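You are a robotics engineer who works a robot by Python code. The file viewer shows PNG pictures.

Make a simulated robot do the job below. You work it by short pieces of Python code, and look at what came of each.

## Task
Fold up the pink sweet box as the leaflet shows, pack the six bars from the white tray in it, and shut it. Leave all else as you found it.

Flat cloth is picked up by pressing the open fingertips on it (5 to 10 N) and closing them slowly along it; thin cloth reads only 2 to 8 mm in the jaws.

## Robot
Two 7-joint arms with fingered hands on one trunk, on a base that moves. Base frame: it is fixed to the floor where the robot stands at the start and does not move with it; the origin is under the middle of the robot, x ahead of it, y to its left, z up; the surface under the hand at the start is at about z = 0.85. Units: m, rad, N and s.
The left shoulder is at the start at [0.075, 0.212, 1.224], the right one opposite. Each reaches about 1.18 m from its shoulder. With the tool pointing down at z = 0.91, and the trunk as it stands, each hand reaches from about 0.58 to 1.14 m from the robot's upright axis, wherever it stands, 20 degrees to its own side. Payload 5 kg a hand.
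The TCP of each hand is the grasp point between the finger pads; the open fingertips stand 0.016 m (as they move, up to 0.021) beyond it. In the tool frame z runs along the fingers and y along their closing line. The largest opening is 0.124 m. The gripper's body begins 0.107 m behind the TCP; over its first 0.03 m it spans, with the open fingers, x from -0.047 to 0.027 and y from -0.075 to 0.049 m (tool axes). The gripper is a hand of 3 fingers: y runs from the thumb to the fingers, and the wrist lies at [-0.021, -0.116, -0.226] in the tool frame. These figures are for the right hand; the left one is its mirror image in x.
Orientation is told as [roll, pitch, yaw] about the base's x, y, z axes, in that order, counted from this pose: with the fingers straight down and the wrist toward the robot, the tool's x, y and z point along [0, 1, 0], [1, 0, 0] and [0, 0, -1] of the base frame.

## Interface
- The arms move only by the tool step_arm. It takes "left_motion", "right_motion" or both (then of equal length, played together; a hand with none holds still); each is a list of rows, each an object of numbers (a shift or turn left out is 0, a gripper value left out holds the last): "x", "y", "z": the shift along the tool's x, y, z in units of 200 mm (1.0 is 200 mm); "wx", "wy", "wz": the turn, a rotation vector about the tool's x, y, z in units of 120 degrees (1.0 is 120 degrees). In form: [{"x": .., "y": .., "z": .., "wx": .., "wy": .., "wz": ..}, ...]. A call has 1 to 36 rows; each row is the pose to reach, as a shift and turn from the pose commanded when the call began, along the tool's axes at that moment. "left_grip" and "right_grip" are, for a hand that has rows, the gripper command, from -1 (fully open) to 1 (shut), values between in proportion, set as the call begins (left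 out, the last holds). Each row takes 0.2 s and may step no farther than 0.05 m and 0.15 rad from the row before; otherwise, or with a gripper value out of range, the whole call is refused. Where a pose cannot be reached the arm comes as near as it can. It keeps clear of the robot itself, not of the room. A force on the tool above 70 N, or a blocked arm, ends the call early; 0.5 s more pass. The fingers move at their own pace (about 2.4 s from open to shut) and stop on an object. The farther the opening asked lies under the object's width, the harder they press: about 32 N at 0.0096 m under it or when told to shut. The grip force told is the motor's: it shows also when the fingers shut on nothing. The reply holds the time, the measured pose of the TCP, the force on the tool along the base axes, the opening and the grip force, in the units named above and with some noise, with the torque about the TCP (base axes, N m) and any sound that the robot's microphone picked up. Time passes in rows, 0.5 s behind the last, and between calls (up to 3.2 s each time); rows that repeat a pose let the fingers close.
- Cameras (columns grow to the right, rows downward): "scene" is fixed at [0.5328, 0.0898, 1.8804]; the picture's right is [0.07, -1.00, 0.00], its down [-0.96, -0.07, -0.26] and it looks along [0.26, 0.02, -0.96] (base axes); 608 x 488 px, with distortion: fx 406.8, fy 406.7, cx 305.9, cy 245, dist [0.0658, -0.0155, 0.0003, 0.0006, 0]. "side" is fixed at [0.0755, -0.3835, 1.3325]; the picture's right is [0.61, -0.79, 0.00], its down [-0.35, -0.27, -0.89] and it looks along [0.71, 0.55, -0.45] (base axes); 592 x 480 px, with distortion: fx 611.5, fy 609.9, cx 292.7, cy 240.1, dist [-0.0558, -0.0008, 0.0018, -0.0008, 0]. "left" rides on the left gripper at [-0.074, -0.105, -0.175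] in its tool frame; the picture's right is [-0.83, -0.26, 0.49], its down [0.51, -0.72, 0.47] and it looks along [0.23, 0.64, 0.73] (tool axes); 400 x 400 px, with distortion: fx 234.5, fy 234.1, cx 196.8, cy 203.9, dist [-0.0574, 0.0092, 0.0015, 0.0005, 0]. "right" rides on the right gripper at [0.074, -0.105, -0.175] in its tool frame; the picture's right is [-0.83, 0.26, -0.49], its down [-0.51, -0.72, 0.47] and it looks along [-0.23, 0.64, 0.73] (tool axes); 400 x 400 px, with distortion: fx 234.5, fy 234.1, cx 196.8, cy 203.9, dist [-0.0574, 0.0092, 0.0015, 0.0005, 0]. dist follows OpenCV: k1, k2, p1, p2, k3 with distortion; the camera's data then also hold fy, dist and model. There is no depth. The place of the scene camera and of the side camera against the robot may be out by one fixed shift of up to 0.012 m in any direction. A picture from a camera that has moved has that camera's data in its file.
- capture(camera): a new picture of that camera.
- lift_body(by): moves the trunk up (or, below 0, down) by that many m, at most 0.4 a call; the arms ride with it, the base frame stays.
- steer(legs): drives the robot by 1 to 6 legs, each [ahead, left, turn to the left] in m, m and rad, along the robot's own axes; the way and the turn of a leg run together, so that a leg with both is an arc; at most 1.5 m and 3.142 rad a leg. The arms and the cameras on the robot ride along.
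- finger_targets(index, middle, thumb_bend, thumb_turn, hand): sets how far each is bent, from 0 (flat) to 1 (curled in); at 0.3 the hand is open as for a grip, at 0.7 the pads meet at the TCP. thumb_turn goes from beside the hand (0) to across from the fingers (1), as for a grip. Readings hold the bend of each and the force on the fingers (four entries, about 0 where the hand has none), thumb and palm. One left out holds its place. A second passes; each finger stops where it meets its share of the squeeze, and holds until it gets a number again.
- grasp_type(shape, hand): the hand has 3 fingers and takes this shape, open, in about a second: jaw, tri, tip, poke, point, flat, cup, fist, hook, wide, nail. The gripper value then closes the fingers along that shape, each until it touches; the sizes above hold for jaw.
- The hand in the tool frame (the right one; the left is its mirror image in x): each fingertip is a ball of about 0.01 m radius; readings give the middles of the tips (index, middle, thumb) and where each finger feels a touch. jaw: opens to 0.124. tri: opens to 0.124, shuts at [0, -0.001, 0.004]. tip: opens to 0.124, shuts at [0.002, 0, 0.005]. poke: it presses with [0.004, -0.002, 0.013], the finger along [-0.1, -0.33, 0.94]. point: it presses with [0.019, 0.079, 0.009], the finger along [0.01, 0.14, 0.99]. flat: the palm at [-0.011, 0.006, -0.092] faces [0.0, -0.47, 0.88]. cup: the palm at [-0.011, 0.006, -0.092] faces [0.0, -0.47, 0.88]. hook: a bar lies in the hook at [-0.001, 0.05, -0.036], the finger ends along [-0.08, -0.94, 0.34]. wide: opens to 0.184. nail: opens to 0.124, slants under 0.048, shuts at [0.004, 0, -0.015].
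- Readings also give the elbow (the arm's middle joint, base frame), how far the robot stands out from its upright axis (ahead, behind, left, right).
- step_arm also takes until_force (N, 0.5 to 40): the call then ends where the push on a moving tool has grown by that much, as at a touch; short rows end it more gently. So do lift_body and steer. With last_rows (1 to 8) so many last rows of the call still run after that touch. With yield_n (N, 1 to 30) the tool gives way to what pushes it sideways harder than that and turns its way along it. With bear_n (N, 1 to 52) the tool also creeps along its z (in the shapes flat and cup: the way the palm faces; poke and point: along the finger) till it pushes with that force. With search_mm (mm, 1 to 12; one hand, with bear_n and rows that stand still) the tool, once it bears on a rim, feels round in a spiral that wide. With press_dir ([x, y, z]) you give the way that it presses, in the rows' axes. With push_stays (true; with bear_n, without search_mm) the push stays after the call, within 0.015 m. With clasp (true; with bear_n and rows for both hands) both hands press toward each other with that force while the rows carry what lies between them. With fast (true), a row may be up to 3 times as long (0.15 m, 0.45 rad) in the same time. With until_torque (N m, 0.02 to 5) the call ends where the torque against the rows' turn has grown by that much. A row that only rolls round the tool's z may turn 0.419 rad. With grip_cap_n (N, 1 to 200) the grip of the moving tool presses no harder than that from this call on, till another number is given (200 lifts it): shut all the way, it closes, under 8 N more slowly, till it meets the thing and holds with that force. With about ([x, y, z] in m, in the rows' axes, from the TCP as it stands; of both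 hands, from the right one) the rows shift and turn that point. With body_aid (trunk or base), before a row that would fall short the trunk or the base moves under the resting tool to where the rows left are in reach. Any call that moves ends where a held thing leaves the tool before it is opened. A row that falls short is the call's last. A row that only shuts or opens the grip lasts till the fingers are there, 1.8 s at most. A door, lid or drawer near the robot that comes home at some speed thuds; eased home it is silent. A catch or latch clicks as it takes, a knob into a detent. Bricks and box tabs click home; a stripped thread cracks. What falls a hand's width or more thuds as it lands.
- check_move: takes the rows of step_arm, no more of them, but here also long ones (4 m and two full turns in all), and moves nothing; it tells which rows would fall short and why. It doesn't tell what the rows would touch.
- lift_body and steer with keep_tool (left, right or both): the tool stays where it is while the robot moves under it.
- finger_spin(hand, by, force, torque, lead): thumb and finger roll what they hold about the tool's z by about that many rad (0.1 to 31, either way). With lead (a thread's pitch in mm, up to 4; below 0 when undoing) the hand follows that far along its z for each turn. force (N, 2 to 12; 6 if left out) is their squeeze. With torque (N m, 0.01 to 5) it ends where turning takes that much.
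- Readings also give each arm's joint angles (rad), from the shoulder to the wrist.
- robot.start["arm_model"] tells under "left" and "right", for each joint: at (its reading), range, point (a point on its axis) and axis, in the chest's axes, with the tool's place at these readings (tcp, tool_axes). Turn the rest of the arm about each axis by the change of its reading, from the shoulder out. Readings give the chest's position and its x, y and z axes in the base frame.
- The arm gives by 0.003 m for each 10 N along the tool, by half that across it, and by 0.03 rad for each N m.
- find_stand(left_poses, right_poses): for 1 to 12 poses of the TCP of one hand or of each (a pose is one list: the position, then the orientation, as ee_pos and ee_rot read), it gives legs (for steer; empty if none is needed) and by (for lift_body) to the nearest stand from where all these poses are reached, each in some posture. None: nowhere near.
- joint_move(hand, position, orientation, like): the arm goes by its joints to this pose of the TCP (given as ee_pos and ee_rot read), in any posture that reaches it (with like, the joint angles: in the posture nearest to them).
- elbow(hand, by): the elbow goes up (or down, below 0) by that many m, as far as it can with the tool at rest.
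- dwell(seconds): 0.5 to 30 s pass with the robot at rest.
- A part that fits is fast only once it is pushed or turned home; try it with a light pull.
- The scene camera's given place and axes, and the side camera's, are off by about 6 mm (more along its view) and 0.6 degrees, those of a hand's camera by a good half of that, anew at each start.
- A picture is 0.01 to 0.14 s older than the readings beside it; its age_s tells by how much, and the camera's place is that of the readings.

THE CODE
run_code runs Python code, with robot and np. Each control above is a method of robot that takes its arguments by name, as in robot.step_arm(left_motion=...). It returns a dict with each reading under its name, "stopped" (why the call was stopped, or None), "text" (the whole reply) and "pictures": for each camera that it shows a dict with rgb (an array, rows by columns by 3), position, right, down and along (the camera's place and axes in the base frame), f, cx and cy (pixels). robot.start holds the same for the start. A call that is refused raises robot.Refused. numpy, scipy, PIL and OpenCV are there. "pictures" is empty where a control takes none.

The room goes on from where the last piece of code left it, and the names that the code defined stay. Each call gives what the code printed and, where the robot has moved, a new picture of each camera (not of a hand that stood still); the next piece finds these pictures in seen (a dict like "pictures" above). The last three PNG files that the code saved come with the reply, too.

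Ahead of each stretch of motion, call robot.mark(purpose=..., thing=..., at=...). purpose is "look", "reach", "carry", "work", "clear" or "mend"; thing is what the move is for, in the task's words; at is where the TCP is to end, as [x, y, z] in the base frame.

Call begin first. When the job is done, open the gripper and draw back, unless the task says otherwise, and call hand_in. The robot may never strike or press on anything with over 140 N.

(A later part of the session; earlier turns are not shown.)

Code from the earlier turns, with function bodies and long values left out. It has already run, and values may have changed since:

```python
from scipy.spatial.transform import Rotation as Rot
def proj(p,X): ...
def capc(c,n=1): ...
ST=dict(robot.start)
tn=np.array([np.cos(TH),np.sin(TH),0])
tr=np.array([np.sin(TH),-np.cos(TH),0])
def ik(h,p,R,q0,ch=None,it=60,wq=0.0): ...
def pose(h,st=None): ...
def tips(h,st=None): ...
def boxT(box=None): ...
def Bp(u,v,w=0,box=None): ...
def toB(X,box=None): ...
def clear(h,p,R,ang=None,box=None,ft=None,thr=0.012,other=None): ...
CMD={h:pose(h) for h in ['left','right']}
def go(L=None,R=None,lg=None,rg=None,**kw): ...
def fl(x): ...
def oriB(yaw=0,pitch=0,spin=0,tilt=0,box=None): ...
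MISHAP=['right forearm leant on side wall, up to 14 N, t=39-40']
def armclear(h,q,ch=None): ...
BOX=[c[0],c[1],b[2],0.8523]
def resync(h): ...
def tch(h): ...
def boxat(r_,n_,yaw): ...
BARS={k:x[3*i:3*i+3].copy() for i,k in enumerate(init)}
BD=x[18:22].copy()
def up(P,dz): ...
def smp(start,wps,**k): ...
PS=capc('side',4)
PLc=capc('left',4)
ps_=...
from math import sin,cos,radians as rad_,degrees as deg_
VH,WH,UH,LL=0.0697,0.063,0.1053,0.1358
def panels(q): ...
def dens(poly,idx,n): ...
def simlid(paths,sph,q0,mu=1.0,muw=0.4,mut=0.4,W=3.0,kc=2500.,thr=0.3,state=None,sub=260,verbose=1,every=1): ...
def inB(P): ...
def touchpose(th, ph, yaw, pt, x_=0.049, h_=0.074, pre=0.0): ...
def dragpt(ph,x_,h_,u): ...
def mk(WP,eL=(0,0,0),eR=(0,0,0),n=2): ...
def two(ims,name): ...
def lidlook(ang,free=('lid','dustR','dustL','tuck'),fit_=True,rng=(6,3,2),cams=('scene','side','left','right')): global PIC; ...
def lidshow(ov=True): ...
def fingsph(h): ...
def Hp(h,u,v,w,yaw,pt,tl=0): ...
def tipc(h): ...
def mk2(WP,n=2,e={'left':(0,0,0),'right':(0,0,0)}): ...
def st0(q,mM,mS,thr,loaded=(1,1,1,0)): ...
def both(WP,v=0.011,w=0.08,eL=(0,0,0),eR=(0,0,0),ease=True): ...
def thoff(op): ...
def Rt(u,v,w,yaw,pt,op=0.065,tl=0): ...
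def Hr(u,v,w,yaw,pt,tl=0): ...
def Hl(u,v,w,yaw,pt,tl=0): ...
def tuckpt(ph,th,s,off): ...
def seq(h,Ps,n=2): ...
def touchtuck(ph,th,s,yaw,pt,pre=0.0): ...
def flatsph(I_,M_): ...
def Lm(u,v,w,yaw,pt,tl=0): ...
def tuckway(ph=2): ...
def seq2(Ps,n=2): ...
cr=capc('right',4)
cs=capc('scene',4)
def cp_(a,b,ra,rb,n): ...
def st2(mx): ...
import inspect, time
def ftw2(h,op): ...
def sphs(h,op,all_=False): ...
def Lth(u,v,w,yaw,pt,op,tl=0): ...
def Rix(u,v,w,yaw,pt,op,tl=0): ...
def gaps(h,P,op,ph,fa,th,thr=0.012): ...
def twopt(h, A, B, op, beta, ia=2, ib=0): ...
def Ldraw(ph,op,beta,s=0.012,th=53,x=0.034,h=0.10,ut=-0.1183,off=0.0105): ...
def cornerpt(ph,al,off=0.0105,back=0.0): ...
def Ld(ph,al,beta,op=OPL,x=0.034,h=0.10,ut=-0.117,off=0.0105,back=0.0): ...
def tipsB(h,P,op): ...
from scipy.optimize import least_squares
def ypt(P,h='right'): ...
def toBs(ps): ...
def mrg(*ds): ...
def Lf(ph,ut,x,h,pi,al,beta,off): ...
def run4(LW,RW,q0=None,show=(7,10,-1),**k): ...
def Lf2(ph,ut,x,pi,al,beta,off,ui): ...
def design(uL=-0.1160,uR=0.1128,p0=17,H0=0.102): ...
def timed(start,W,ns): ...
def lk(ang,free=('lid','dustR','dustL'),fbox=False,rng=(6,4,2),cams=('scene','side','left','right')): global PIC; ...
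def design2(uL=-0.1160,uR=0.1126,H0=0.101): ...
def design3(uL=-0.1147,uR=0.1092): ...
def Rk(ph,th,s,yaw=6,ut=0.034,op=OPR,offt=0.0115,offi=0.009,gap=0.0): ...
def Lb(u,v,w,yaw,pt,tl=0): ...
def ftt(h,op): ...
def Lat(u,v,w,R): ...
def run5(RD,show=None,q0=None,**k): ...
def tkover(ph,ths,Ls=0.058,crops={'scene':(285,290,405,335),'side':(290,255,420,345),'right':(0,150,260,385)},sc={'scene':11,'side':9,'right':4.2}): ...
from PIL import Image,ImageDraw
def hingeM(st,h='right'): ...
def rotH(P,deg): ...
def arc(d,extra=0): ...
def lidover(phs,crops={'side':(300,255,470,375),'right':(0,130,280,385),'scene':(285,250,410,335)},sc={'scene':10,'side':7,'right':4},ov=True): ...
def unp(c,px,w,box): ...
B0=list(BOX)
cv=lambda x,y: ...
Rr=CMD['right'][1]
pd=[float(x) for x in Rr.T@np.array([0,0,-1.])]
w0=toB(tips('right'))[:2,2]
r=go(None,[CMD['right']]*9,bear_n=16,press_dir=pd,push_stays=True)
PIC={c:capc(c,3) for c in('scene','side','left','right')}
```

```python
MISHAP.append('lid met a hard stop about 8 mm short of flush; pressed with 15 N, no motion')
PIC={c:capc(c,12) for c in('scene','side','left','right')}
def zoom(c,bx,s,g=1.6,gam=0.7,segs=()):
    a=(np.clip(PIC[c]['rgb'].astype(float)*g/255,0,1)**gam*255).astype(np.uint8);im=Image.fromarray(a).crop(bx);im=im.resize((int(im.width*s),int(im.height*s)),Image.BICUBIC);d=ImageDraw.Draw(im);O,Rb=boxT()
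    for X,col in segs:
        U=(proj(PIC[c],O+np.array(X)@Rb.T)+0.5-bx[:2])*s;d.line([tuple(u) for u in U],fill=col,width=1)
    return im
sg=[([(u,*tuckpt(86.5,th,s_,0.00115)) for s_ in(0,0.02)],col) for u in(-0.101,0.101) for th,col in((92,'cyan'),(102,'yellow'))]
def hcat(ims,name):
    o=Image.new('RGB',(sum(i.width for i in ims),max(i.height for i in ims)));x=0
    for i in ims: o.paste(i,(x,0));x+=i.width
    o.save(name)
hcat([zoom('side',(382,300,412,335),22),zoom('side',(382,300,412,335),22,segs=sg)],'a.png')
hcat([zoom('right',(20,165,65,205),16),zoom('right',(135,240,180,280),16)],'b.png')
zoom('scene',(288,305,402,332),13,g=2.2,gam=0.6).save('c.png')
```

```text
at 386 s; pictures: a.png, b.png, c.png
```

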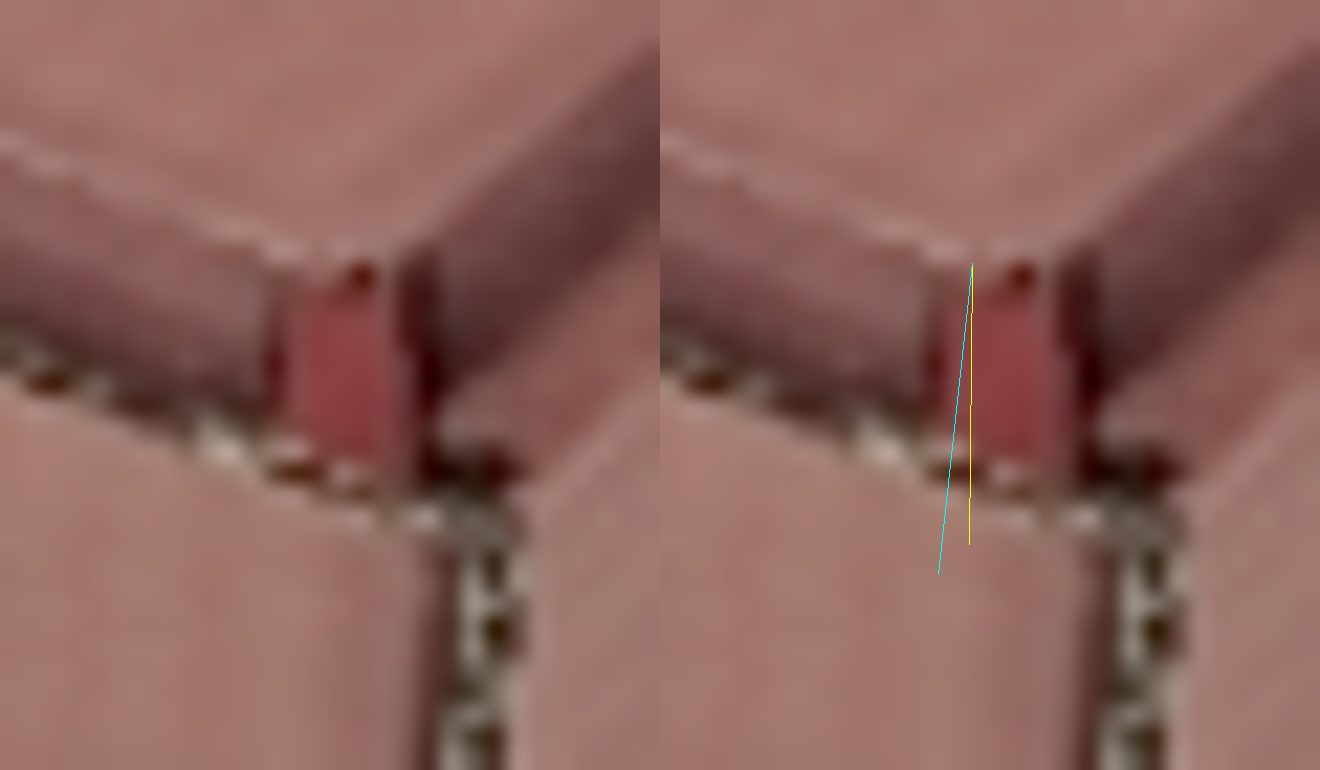

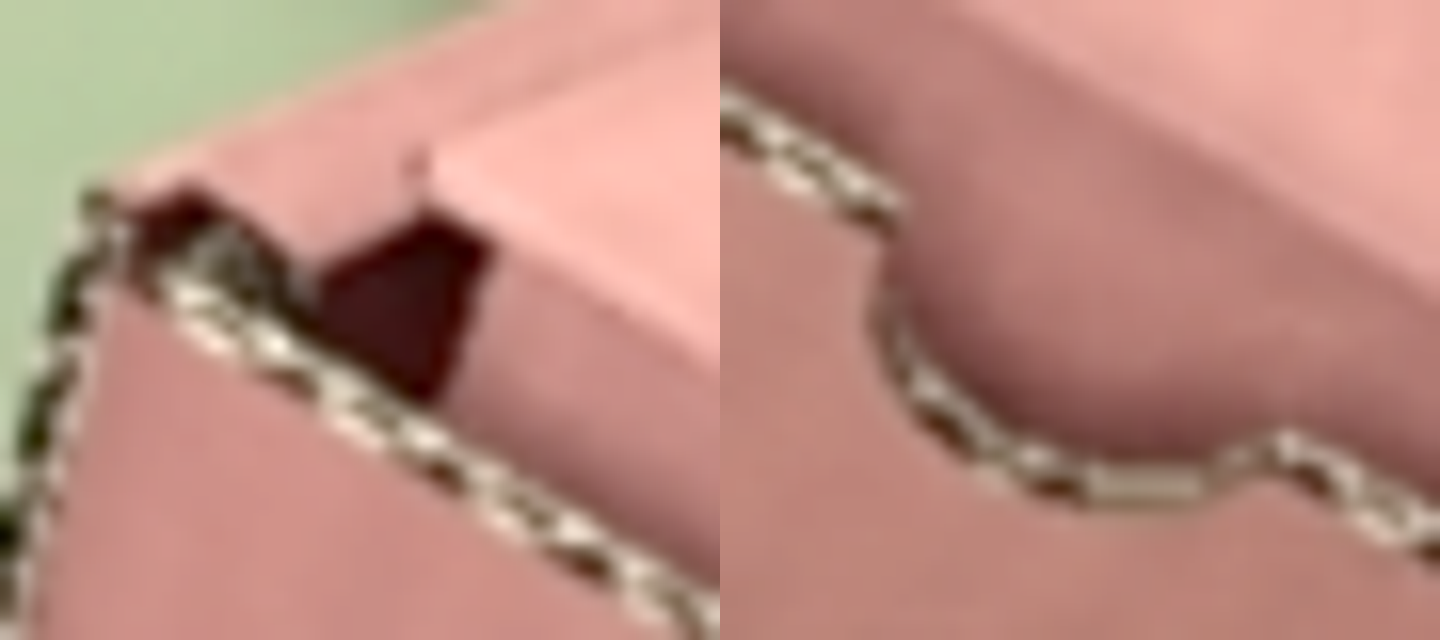

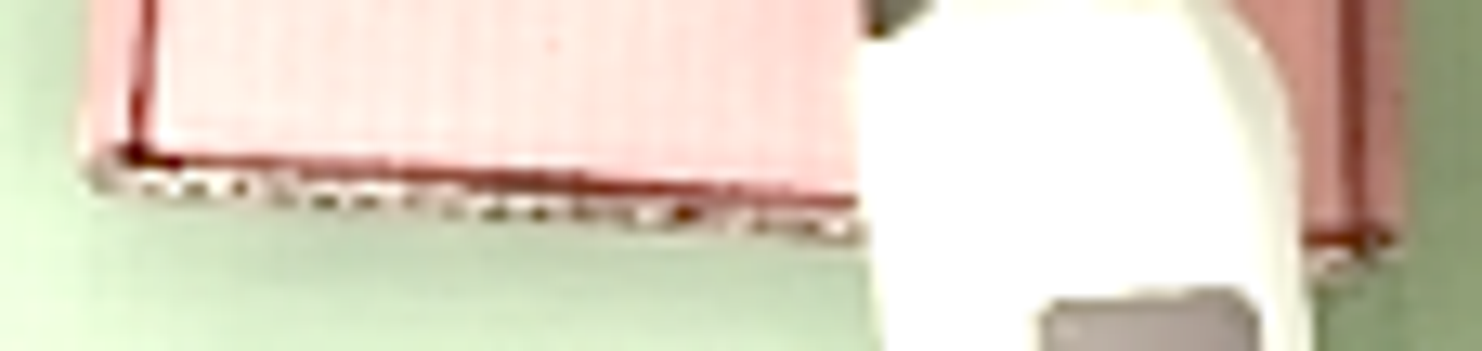

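```python
O,Rb=boxT()
for c,u in(('right',-0.101),('side',0.101)):
    for th in(88,93,98,103):
        U=proj(PIC[c],O+np.array([(u,*tuckpt(86.3,th,s_,0.00115)) for s_ in(0.002,0.016)])@Rb.T);print(c,th,np.round(U,1).tolist(),'slope %.3f'%((U[1,0]-U[0,0])/(U[1,1]-U[0,1])))
    U=proj(PIC[c],O+np.array([(np.sign(u)*0.114,-0.0708,w_) for w_ in(0.0635,0.0)])@Rb.T);print('  wall edge',np.round(U,1).tolist(),'slope %.3f'%((U[1,0]-U[0,0])/(U[1,1]-U[0,1])))
G=PIC['right']['rgb'].astype(float).sum(2)
np.set_printoptions(linewidth=200)
print(G[177:194,43:56].astype(int))
xs=[]
for y in range(181,190):
    row=G[y,44:56];j=int(np.argmin(row[:7]));lo=row[j];hi=row[j+5] if j+5<len(row) else row[-1];hv=(lo+hi)/2;k=j+int(np.argmax(row[j:]>hv));xs.append(44+k-1+(hv-row[k-1])/(row[k]-row[k-1]))
print(np.round(xs,2),np.polyfit(range(181,190),xs,1))
G=PIC['side']['rgb'].astype(float)
print(G[311:323,390:403,1].astype(int))
```

```text
right 88 [[48.4, 183.2], [42.4, 197.5]] slope -0.417
right 93 [[48.5, 183.2], [43.6, 196.9]] slope -0.358
right 98 [[48.6, 183.2], [44.8, 196.2]] slope -0.294
right 103 [[48.7, 183.2], [46.0, 195.3]] slope -0.223
  wall edge [[27.4, 181.9], [11.7, 237.1]] slope -0.284
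side 88 [[395.5, 312.6], [394.1, 322.8]] slope -0.144
side 93 [[395.6, 312.6], [394.6, 322.4]] slope -0.101
side 98 [[395.7, 312.6], [395.2, 321.9]] slope -0.054
side 103 [[395.7, 312.6], [395.7, 321.3]] slope -0.001
  wall edge [[403.4, 322.2], [399.0, 365.0]] slope -0.104
[[295 293 258 208 276 349 370 388 396 379 369 363 360]
 [271 253 190  87 105 193 316 354 380 389 386 365 356]
 [201 118  51  18  17  42 115 215 317 356 368 373 361]
 [ 65  22  15  15  15  14  18  86 223 304 332 356 367]
 [ 22  22  21  21  20  16  19  97 222 258 275 296 329]
 [ 34  28  26  24  21  17  49 164 256 256 245 249 275]
 [ 35  33  28  23  23  20  86 218 258 255 252 252 253]
 [ 35  31  28  25  24  21  96 223 249 249 250 259 258]
 [ 32  32  29  26  23  35 132 228 241 243 248 255 259]
 [ 30  31  29  28  24  64 188 226 234 238 245 253 257]
 [ 23  27  29  28  23  75 191 211 224 238 246 252 256]
 [ 57  20  22  23  31 114 186 195 208 229 248 253 251]
 [161  70  21  16  56 146 174 185 196 210 231 245 249]
 [178 185 121  77 101 144 159 167 179 193 207 220 227]
 [210 159 284 266 185 139 157 154 162 177 190 196 201]
 [357 248 286 405 358 201 156 142 145 155 163 172 184]
 [275 212 175 209 201 246 233 201 160 139 150 156 167]]
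[50.39 49.71 49.38 49.31 49.01 48.54 48.48 47.87 47.56] [ -0.324  108.8494]
[[39 38 36 39 62 60 49 58 49 49 31 19 27]
 [38 39 37 35 31 33 41 30  6 30 12 10 24]
 [38 39 38 38 26 25 24 17 16 27  7  5 18]
 [31 34 37 36 19 26 23 23 25 27  6  6 15]
 [28 27 30 29 14 24 22 24 25 25  6  3  9]
 [28 25 22 23  6 24 22 23 23 25 16  0  7]
 [17 14 16 21  9 25 23 22 21 24 16  0  7]
 [21 24 13 11 11 26 23 21 20 22 14  2 26]
 [25 52 36 21 28 27 22 21 19 23 15 11 37]
 [45 69 84 48 55 58 26 22 19 23 18  3 17]
 [56 57 61 63 26 11 15 49 36 25 18  1  1]
 [55 53 53 57 60 58 35 33 22 30 24 16 19]]
at 386 s; pictures: none, as the robot has not moved
```

```python
def haspic(v):
    return isinstance(v,dict) and (('rgb' in v) or any(isinstance(x,dict) and 'rgb' in x for x in v.values()))
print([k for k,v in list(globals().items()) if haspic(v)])
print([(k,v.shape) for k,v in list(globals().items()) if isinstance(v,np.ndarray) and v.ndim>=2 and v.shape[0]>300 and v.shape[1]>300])
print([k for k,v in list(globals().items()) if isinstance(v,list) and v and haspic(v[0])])
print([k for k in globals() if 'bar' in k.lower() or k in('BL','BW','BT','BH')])
```

```text
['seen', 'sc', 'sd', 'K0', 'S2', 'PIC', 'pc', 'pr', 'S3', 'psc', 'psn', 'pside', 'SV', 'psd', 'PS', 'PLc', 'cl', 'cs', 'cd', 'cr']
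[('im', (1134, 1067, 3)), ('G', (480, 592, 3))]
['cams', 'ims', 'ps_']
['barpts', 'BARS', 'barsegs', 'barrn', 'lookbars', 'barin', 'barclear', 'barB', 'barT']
at 386 s; pictures: none, as the robot has not moved
```

```python
print(BARS)
allp=[]
for k in['sc','sd','K0','S2','pc','pr','S3','psc','psn','pside','SV','psd','PS','PLc','cl','cs','cd','cr']:
    v=globals()[k]
    if 'rgb' in v: allp.append((k,v))
    else: allp+=[(k+'.'+str(c),x) for c,x in v.items() if isinstance(x,dict) and 'rgb' in x]
for k in('cams','ims','ps_'):
    for i,v in enumerate(globals()[k][:2]):
        if 'rgb' in v: allp.append((k+str(i),v))
W=Image.new('RGB',(7*220,((len(allp)+6)//7)*190));d=ImageDraw.Draw(W)
for i,(k,v) in enumerate(allp):
    W.paste(Image.fromarray(np.asarray(v['rgb']).astype(np.uint8)).resize((218,176)),((i%7)*220,(i//7)*190+12));d.text(((i%7)*220,(i//7)*190),k)
W.save('a.png')
```

```text
{'coconut': array([ 0.8364,  0.443 , -1.7834]), 'pistachio': array([ 0.7594,  0.4229, -2.2291]), 'sesame': array([ 0.7454,  0.3358, -0.3318]), 'cashew': array([ 0.6751,  0.4656, -1.8523]), 'peanut': array([0.6255, 0.3518, 0.3522]), 'almond': array([ 0.5946,  0.4596, -1.7043])}
at 386 s; pictures: a.png
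```

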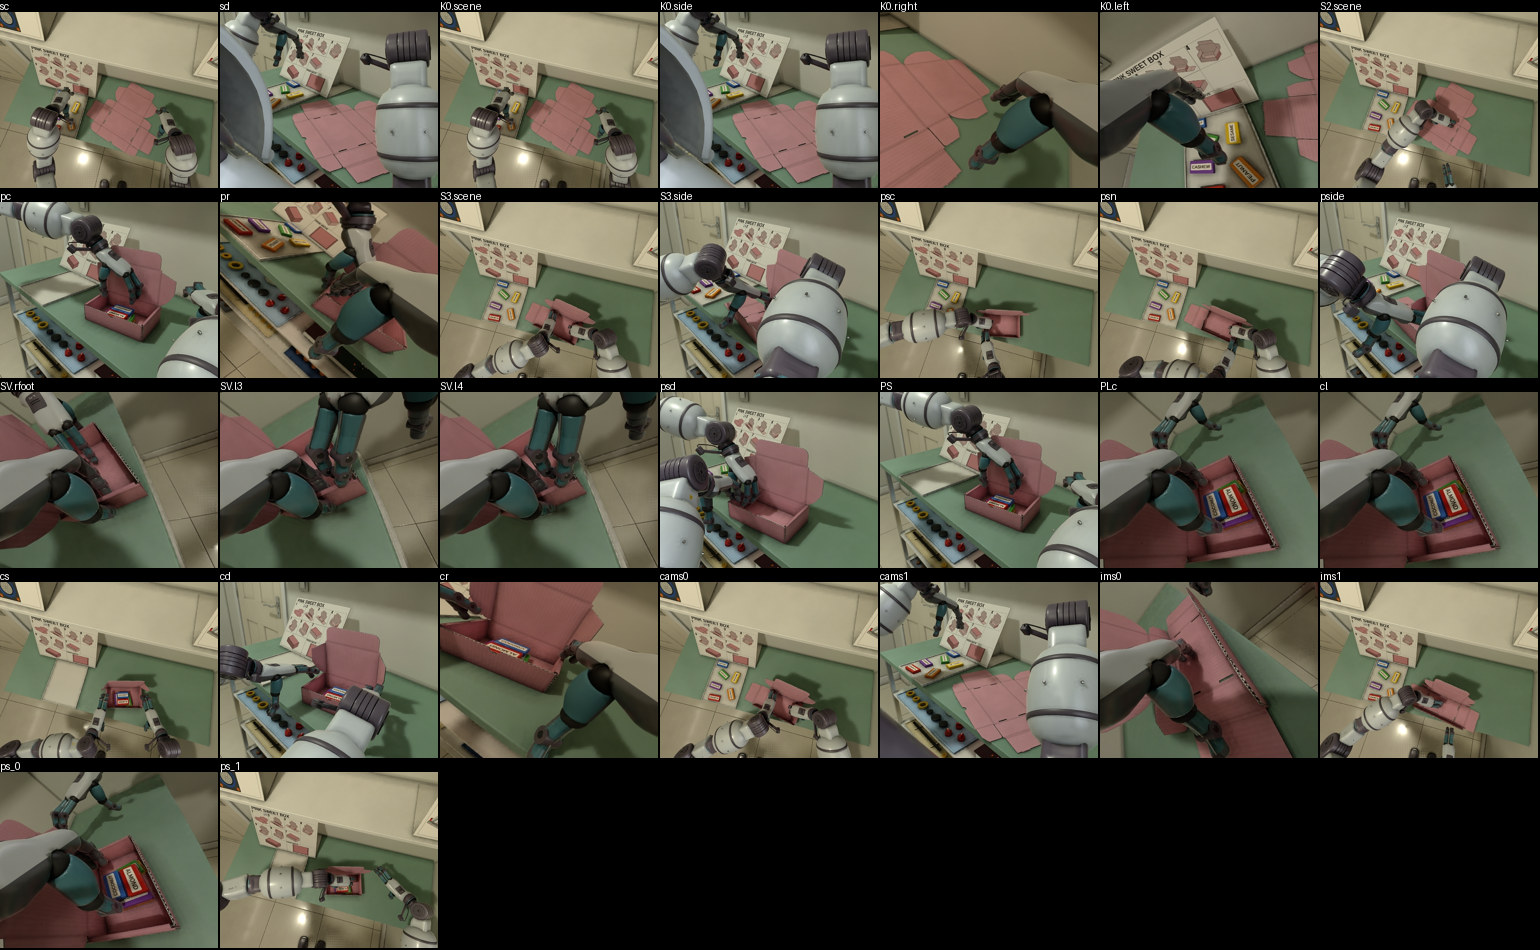

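```python
def zi(p,bx,s,g=1.6,gam=0.7):
    a=(np.clip(p['rgb'].astype(float)*g/255,0,1)**gam*255).astype(np.uint8);im=Image.fromarray(a).crop(bx);return im.resize((int(im.width*s),int(im.height*s)),Image.BICUBIC)
hcat([zi(PLc,(170,130,350,380),3.8),zi(ps_[0],(170,130,350,380),3.8)],'a.png')
zi(cs,(290,270,410,355),11,g=1.6).save('b.png')
hcat([zi(PS,(250,240,430,380),4.2),zi(cr,(20,80,220,240),3.7)],'c.png')
print(BD)
```

```text
[0.075  0.0395 0.0118 0.8531]
at 386 s; pictures: a.png, b.png, c.png
```

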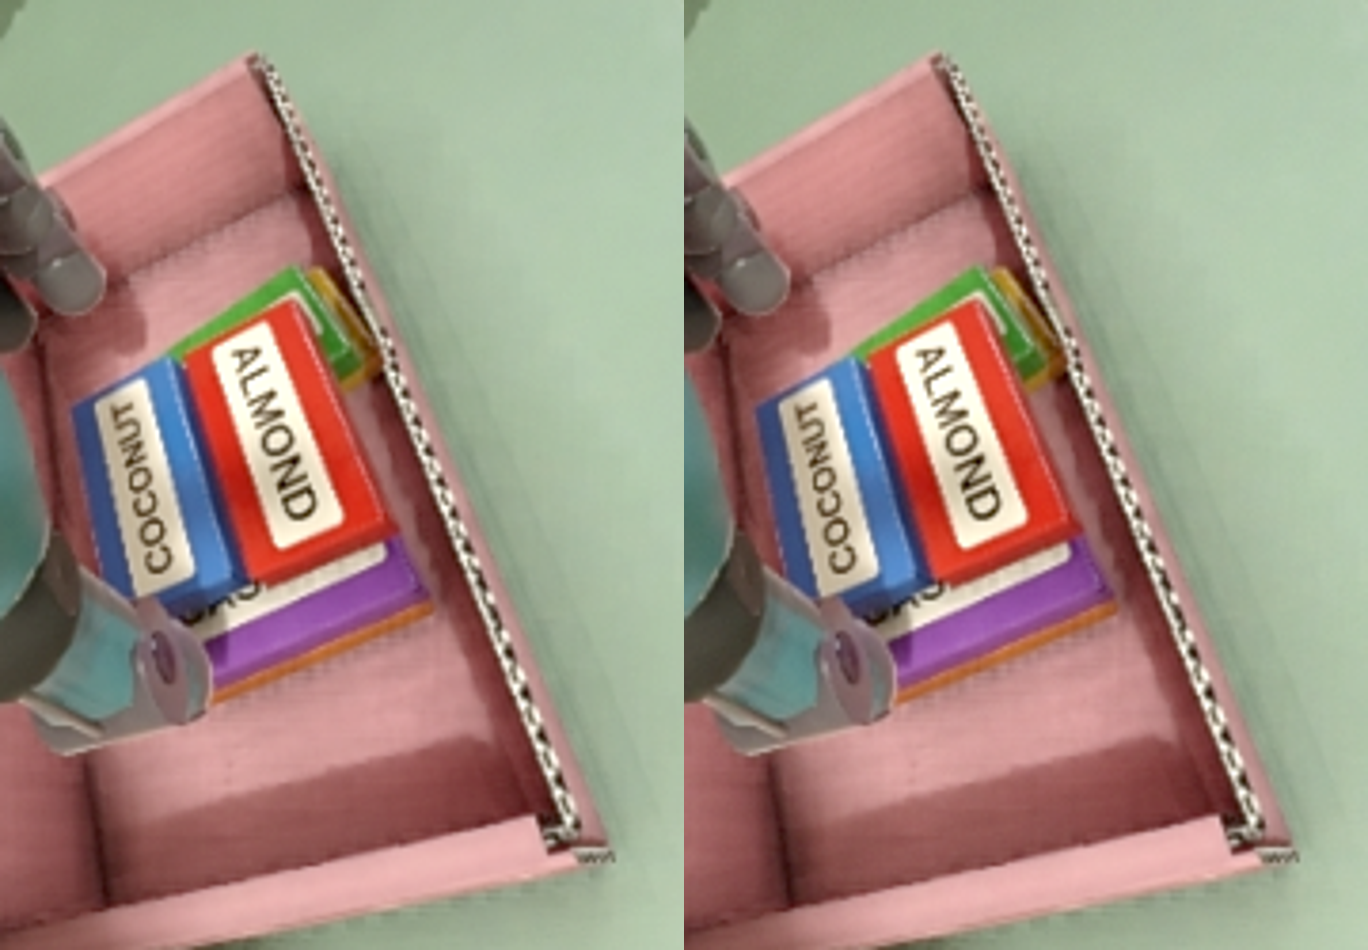

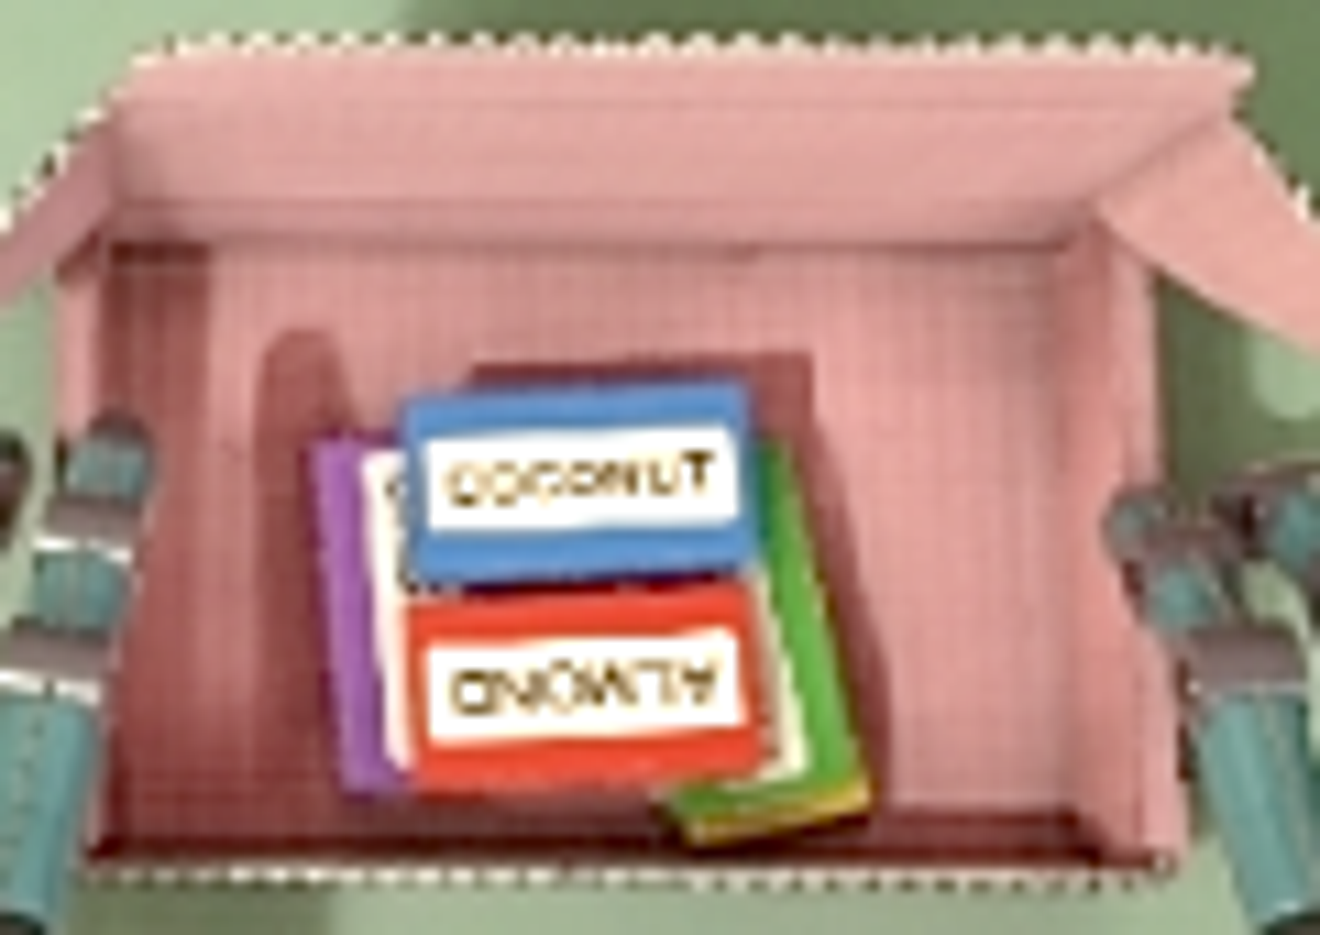

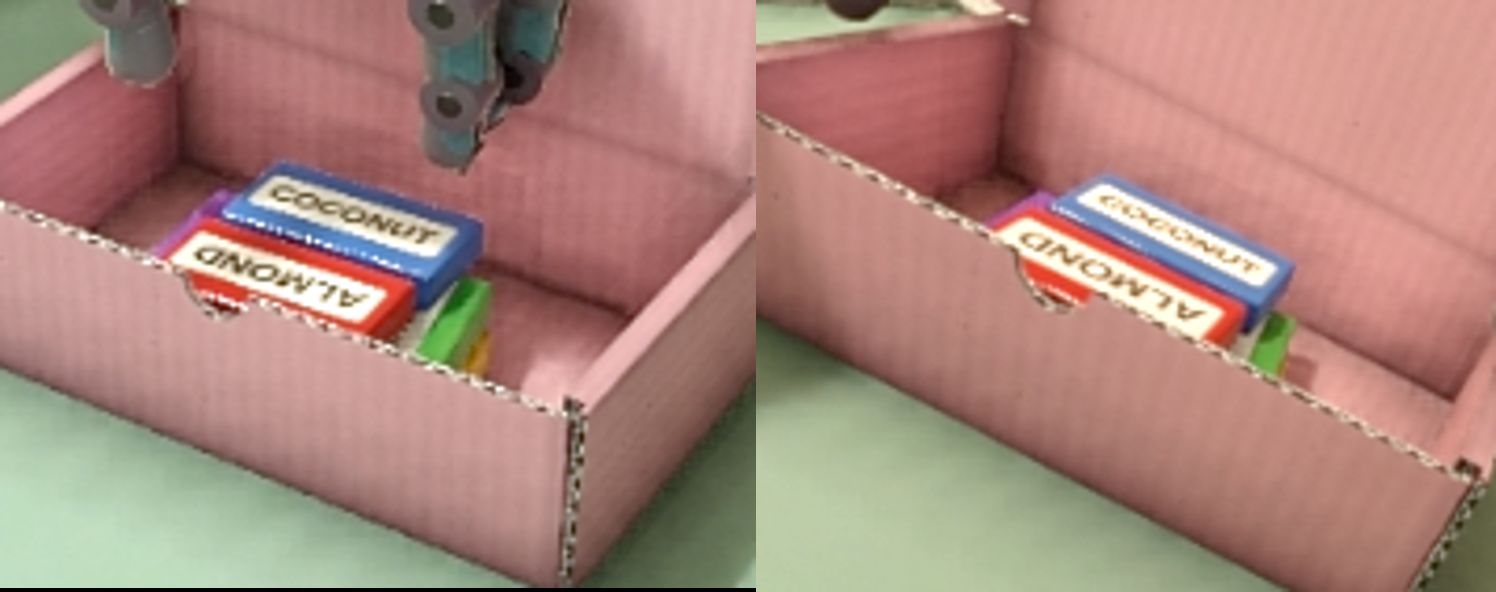

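```python
def rotE(P,deg,lift=0.0):
    O,Rb=boxT();E=O+Rb@np.array([0,0.0715,-0.0023]);Q=Rot.from_rotvec(-Rb[:,0]*rad_(deg)).as_matrix();return (E+Q@(P[0]-E)+[0,0,lift],Q@P[1])
def Gw(h,u,w,tl,pt=0):
    s=1 if h=='right' else -1;R=oriB(0,pt,0,s*tl);return (Bp(u,-0.001,w)-R@np.array([0,0,-0.002]),R)
for h,tl,pt in[('right',30,0),('right',40,0),('right',40,4),('left',30,0),('left',40,0),('left',40,4)]:
    G0=Gw(h,0.0,0.046,tl,pt);print(h,tl,pt,np.round((inB(G0)[0]+ftt(h,0.143)@inB(G0)[1].T)*1000).astype(int).tolist())
    q=ST[h+'_joint angles'];a=CMD[h]
    for P in[up(G0,0.07),G0,rotE(G0,25),rotE(G0,52),G0]:
        mr=-9
        for p_,R_ in smp(a,[P],v=0.02,w=0.07): q,e,pts,mg=ik(h,p_,R_,q);mr=max(mr,pts[3]@tr)
        a=P;print('      ',np.round(q,2),round(e,4),'el %.2f %.2f %.2f'%(pts[3]@tr,pts[3]@tn,pts[3][2]),'wr %.2f %.2f %.2f'%(pts[5]@tr,pts[5]@tn,pts[5][2]),armclear(h,q),{k:v for k,v in clear(h,*P,ft=ftt(h,0.143),thr=0.03).items() if k.split('-')[1] in('table','tray','leaflet','wall','rwall')})
```

```text
right 30 0 [[-8, 80, 50], [14, 80, 38], [1, -83, 47]]
       [ 0.63  0.25 -0.07  1.74  0.75 -1.45  0.23] 0.0001 el 0.08 0.21 0.95 wr 0.04 0.60 1.15 {} {}
       [ 0.57  0.23 -0.07  1.66  0.74 -1.33  0.15] 0.0 el 0.08 0.18 0.93 wr 0.04 0.60 1.08 {} {}
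       [ 0.85  0.22 -0.17  1.37  0.73 -1.7   0.34] 0.0001 el 0.06 0.29 1.00 wr 0.02 0.71 1.14 {} {'middle-table': 22.7}
       [ 1.22  0.13 -0.27  0.7   0.7  -1.88  0.35] 0.0 el 0.02 0.40 1.13 wr -0.00 0.85 1.14 {} {'index-table': 15.3, 'middle-table': 7.7}
       [ 0.57  0.24 -0.08  1.66  0.75 -1.33  0.15] 0.0001 el 0.08 0.18 0.93 wr 0.04 0.60 1.08 {} {}
right 40 0 [[-7, 80, 52], [12, 80, 36], [1, -83, 47]]
       [ 0.61  0.25 -0.02  1.69  0.9  -1.4   0.23] 0.0001 el 0.08 0.20 0.94 wr 0.07 0.60 1.13 {} {}
       [ 0.56  0.23 -0.02  1.6   0.91 -1.3   0.13] 0.0 el 0.08 0.18 0.93 wr 0.07 0.60 1.06 {'table': 0.036} {'middle-table': 27.9}
       [ 0.82  0.23 -0.12  1.35  0.85 -1.64  0.39] 0.0001 el 0.07 0.28 0.99 wr 0.05 0.71 1.12 {} {'middle-table': 20.6}
       [ 1.16  0.16 -0.23  0.77  0.82 -1.85  0.47] 0.0 el 0.04 0.39 1.11 wr 0.03 0.83 1.13 {} {'index-table': 16.1, 'middle-table': 6.3}
       [ 0.56  0.23 -0.02  1.6   0.91 -1.3   0.13] 0.0001 el 0.08 0.18 0.93 wr 0.07 0.60 1.06 {'table': 0.037} {'middle-table': 27.9}
right 40 4 [[-3, 80, 56], [16, 80, 40], [-3, -83, 43]]
       [ 0.58  0.24 -0.01  1.73  0.88 -1.34  0.23] 0.0001 el 0.08 0.18 0.93 wr 0.07 0.59 1.12 {} {}
       [ 0.52  0.22 -0.01  1.64  0.89 -1.24  0.13] 0.0 el 0.07 0.16 0.92 wr 0.07 0.59 1.05 {'table': 0.034} {}
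       [ 0.78  0.23 -0.11  1.41  0.82 -1.6   0.41] 0.0001 el 0.07 0.27 0.98 wr 0.05 0.69 1.12 {} {'middle-table': 24.6}
       [ 1.11  0.17 -0.22  0.88  0.8  -1.84  0.51] 0.0002 el 0.04 0.38 1.09 wr 0.03 0.82 1.13 {} {'index-table': 18.9, 'middle-table': 9.1}
       [ 0.52  0.23 -0.01  1.64  0.89 -1.23  0.13] 0.0001 el 0.07 0.16 0.92 wr 0.07 0.59 1.05 {'table': 0.034} {}
left 30 0 [[8, 80, 50], [-14, 80, 38], [-1, -83, 47]]
       [ 1.61  0.43 -1.79  1.74  0.55 -0.96  2.08] 0.0 el -0.62 0.43 1.27 wr -0.21 0.55 1.15 {} {}
       [ 1.52  0.4  -1.81  1.66  0.44 -0.9   2.12] 0.0001 el -0.61 0.42 1.23 wr -0.21 0.55 1.08 {} {}
       [ 1.63  0.36 -1.8   1.42  1.28 -0.8   1.64] 0.0 el -0.59 0.44 1.27 wr -0.23 0.66 1.14 {} {'middle-table': 22.7}
       [ 1.55  0.18 -1.61  0.86  1.88 -1.17  1.12] 0.0 el -0.51 0.45 1.24 wr -0.26 0.80 1.14 {} {'index-table': 15.3, 'middle-table': 7.7}
       [ 1.57  0.39 -1.88  1.66  0.45 -0.87  2.18] 0.0 el -0.61 0.43 1.25 wr -0.21 0.55 1.08 {} {}
left 40 0 [[7, 80, 52], [-12, 80, 36], [-1, -83, 47]]
       [ 1.41  0.5  -1.59  1.76  0.41 -0.87  2.07] 0.0 el -0.65 0.39 1.20 wr -0.24 0.54 1.13 {} {}
       [ 1.32  0.47 -1.61  1.67  0.3  -0.8   2.1 ] 0.0 el -0.64 0.38 1.16 wr -0.24 0.54 1.06 {} {'middle-table': 27.9}
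       [ 1.51  0.43 -1.67  1.47  1.15 -0.72  1.73] 0.0 el -0.62 0.42 1.23 wr -0.26 0.65 1.12 {} {'middle-table': 20.6}
       [ 1.48  0.27 -1.52  1.    1.81 -1.06  1.26] 0.0 el -0.55 0.43 1.21 wr -0.28 0.78 1.13 {} {'index-table': 16.1, 'middle-table': 6.3}
       [ 1.37  0.47 -1.67  1.67  0.29 -0.78  2.16] 0.0002 el -0.64 0.39 1.17 wr -0.24 0.54 1.06 {} {'middle-table': 27.9}
left 40 4 [[3, 80, 56], [-16, 80, 40], [3, -83, 43]]
       [ 1.3   0.49 -1.48  1.78  0.3  -0.96  2.03] 0.0 el -0.65 0.38 1.16 wr -0.23 0.53 1.12 {} {}
       [ 1.22  0.46 -1.5   1.69  0.19 -0.87  2.07] 0.0 el -0.64 0.36 1.12 wr -0.23 0.53 1.05 {} {}
       [ 1.39  0.43 -1.52  1.51  0.96 -0.84  1.78] 0.0 el -0.62 0.40 1.19 wr -0.25 0.63 1.12 {} {'middle-table': 24.6}
       [ 1.42  0.29 -1.4   1.07  1.61 -1.09  1.36] 0.0 el -0.56 0.43 1.20 wr -0.28 0.76 1.13 {} {'index-table': 18.9, 'middle-table': 9.1}
       [ 1.26  0.46 -1.55  1.69  0.19 -0.87  2.11] 0.0002 el -0.64 0.37 1.13 wr -0.23 0.53 1.05 {} {}
at 386 s; pictures: none, as the robot has not moved
```

```python
C0=CMD['right'];Rp=timed(C0,[up(C0,0.008),up(C0,0.019)],[3,2])
robot.mark(purpose='mend',thing='pink sweet box: a bar under the tuck keeps the lid from shutting',at=fl(Rp[-1][0]))
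r=go(None,Rp);print(hingeM(ST))
PIC={c:capc(c,4) for c in('scene','side','left','right')};lidover((80,85,90))
```

```text
t 387.8 stopped: None
  * right joints allow a turn about the tool's z of: [2.443, -3.84]
  left tipsB [[136, 74, 97], [135, 97, 98], [40, 79, 48]] F [0.1, 0.0, 0.2] ff [0.0, 0.0, 0.0, 0.0, 0.0, 0.0] op 0.0881 err [ 1.  -1.3  0.5] elbow rnz -0.50 0.45 1.27
  right tipsB [[20, -18, 86], [44, -14, 88], [41, -104, 55]] F [0.7, 0.3, -1.0] ff [0.1, 0.1, 0.0, 0.0, 0.0, 0.1] op 0.0791 err [  0.4   0.4 -11.3] elbow rnz 0.11 0.09 0.91
(array([-0.3,  0.7, -1. ]), 0.11)
at 388 s; pictures: scene, right, side, a.png, b.png, c.png
```

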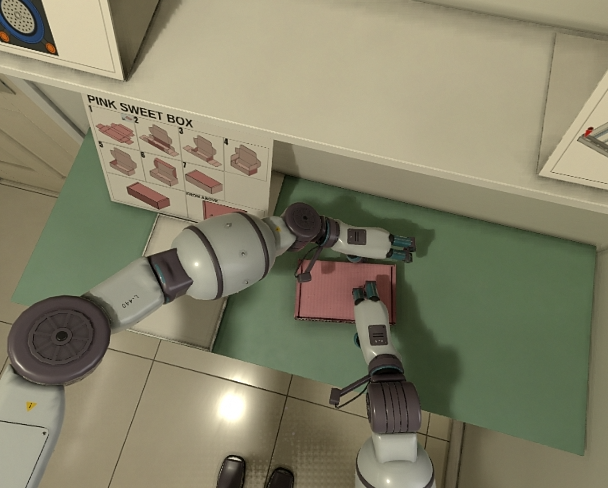

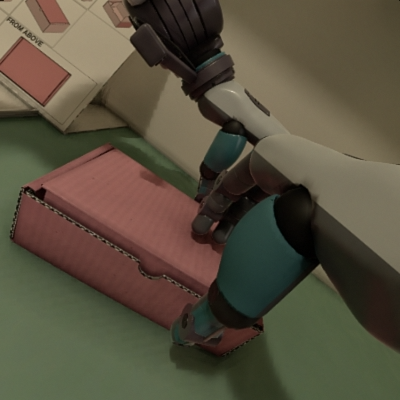

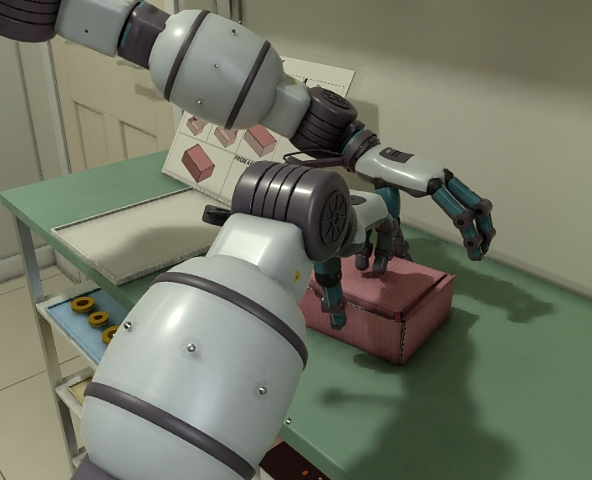

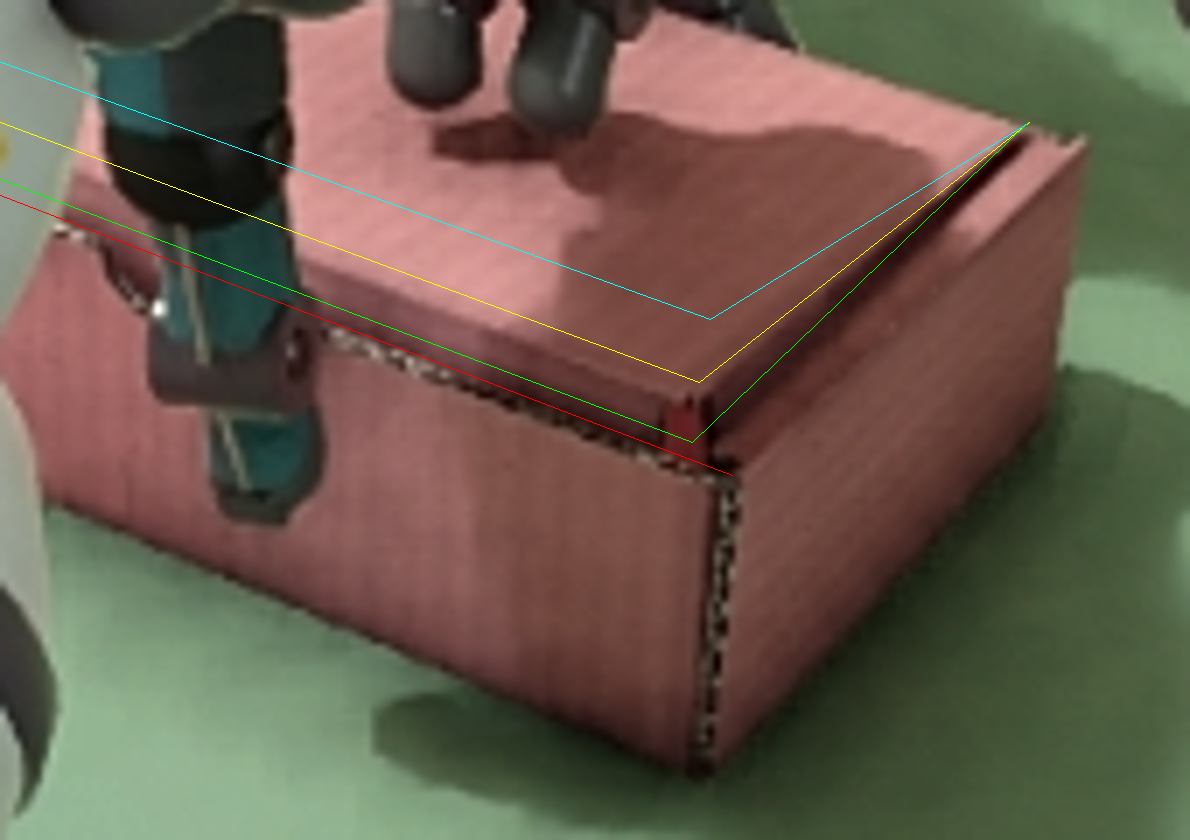

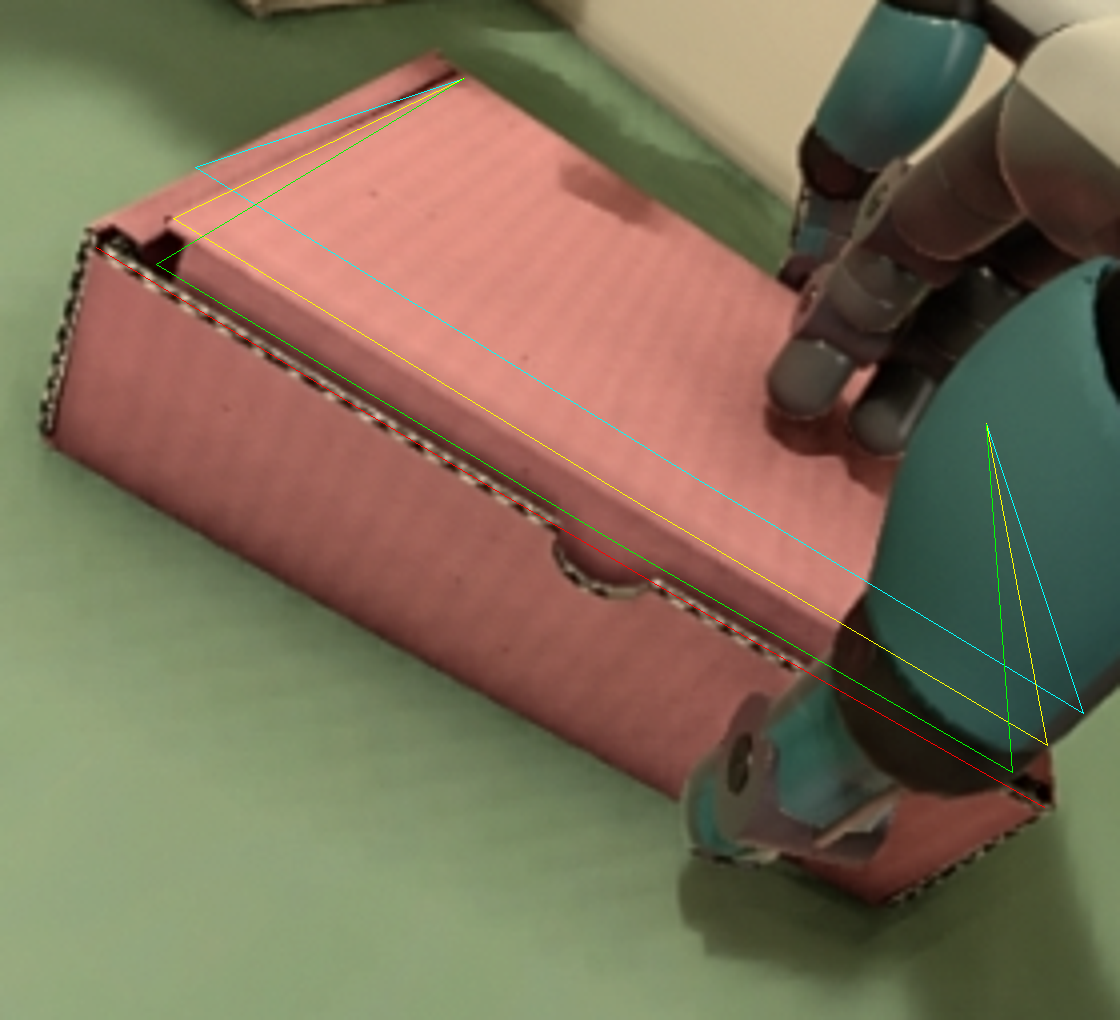

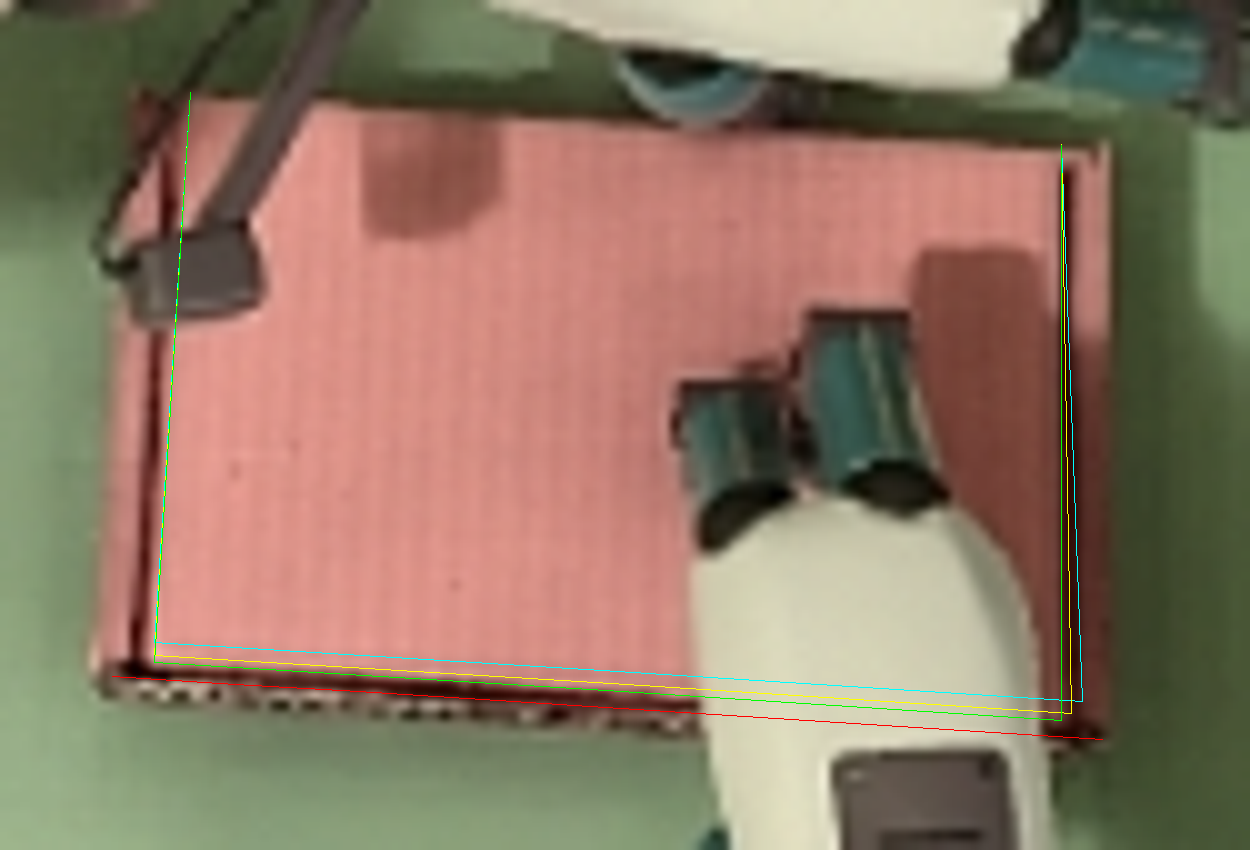

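```python
PA={c:capc(c,12) for c in('side','right','left')};tA=ST['clock']
G=PA['side']['rgb'].astype(float)
print(G[311:323,390:403,1].astype(int))
print(G[303:313,390:403,1].astype(int))
resync('right');print(np.round((pose('right')[0]-CMD['right'][0])*1000,1))
```

```text
[[37 35 35 33 40 46 56 57 31 47 33 18 26]
 [38 36 35 35 30 27 40 35  6 35  9  8 23]
 [37 38 37 36 24 25 23 21 15 25  8  5 17]
 [31 33 35 35 18 26 22 22 25 26  6  5 16]
 [26 26 28 26  9 24 22 23 24 26 10  1 13]
 [26 22 21 21 12 24 22 22 23 24 16  0  6]
 [15 14 15 20  9 26 23 22 21 24 15  0  7]
 [22 23 13 10 10 26 22 21 20 23 15  2 25]
 [25 50 36 21 26 27 21 21 19 23 18 11 36]
 [47 74 79 48 54 58 27 22 20 22 18  2 17]
 [58 60 62 68 26 11 15 55 37 25 18  1  0]
 [57 54 55 60 62 59 37 36 19 28 28 16  9]]
[[52 53 53 53 53 51 51 50 51 52 53 53 53]
 [54 54 54 53 51 50 51 51 52 54 53 52 49]
 [55 53 53 52 51 51 51 53 54 53 51 50 48]
 [52 52 52 52 52 53 54 55 53 51 49 46 47]
 [47 47 49 51 52 55 56 53 50 48 47 47 48]
 [50 48 48 49 50 52 51 50 47 47 49 50 46]
 [51 53 53 52 52 51 50 50 48 49 50 47 36]
 [39 40 51 52 56 54 51 53 52 52 52 43 27]
 [37 35 35 33 40 46 56 57 31 47 33 18 26]
 [38 36 35 35 30 27 40 35  6 35  9  8 23]]
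[ 0.2 -0.1 -1.6]
at 388 s; pictures: scene, side
```

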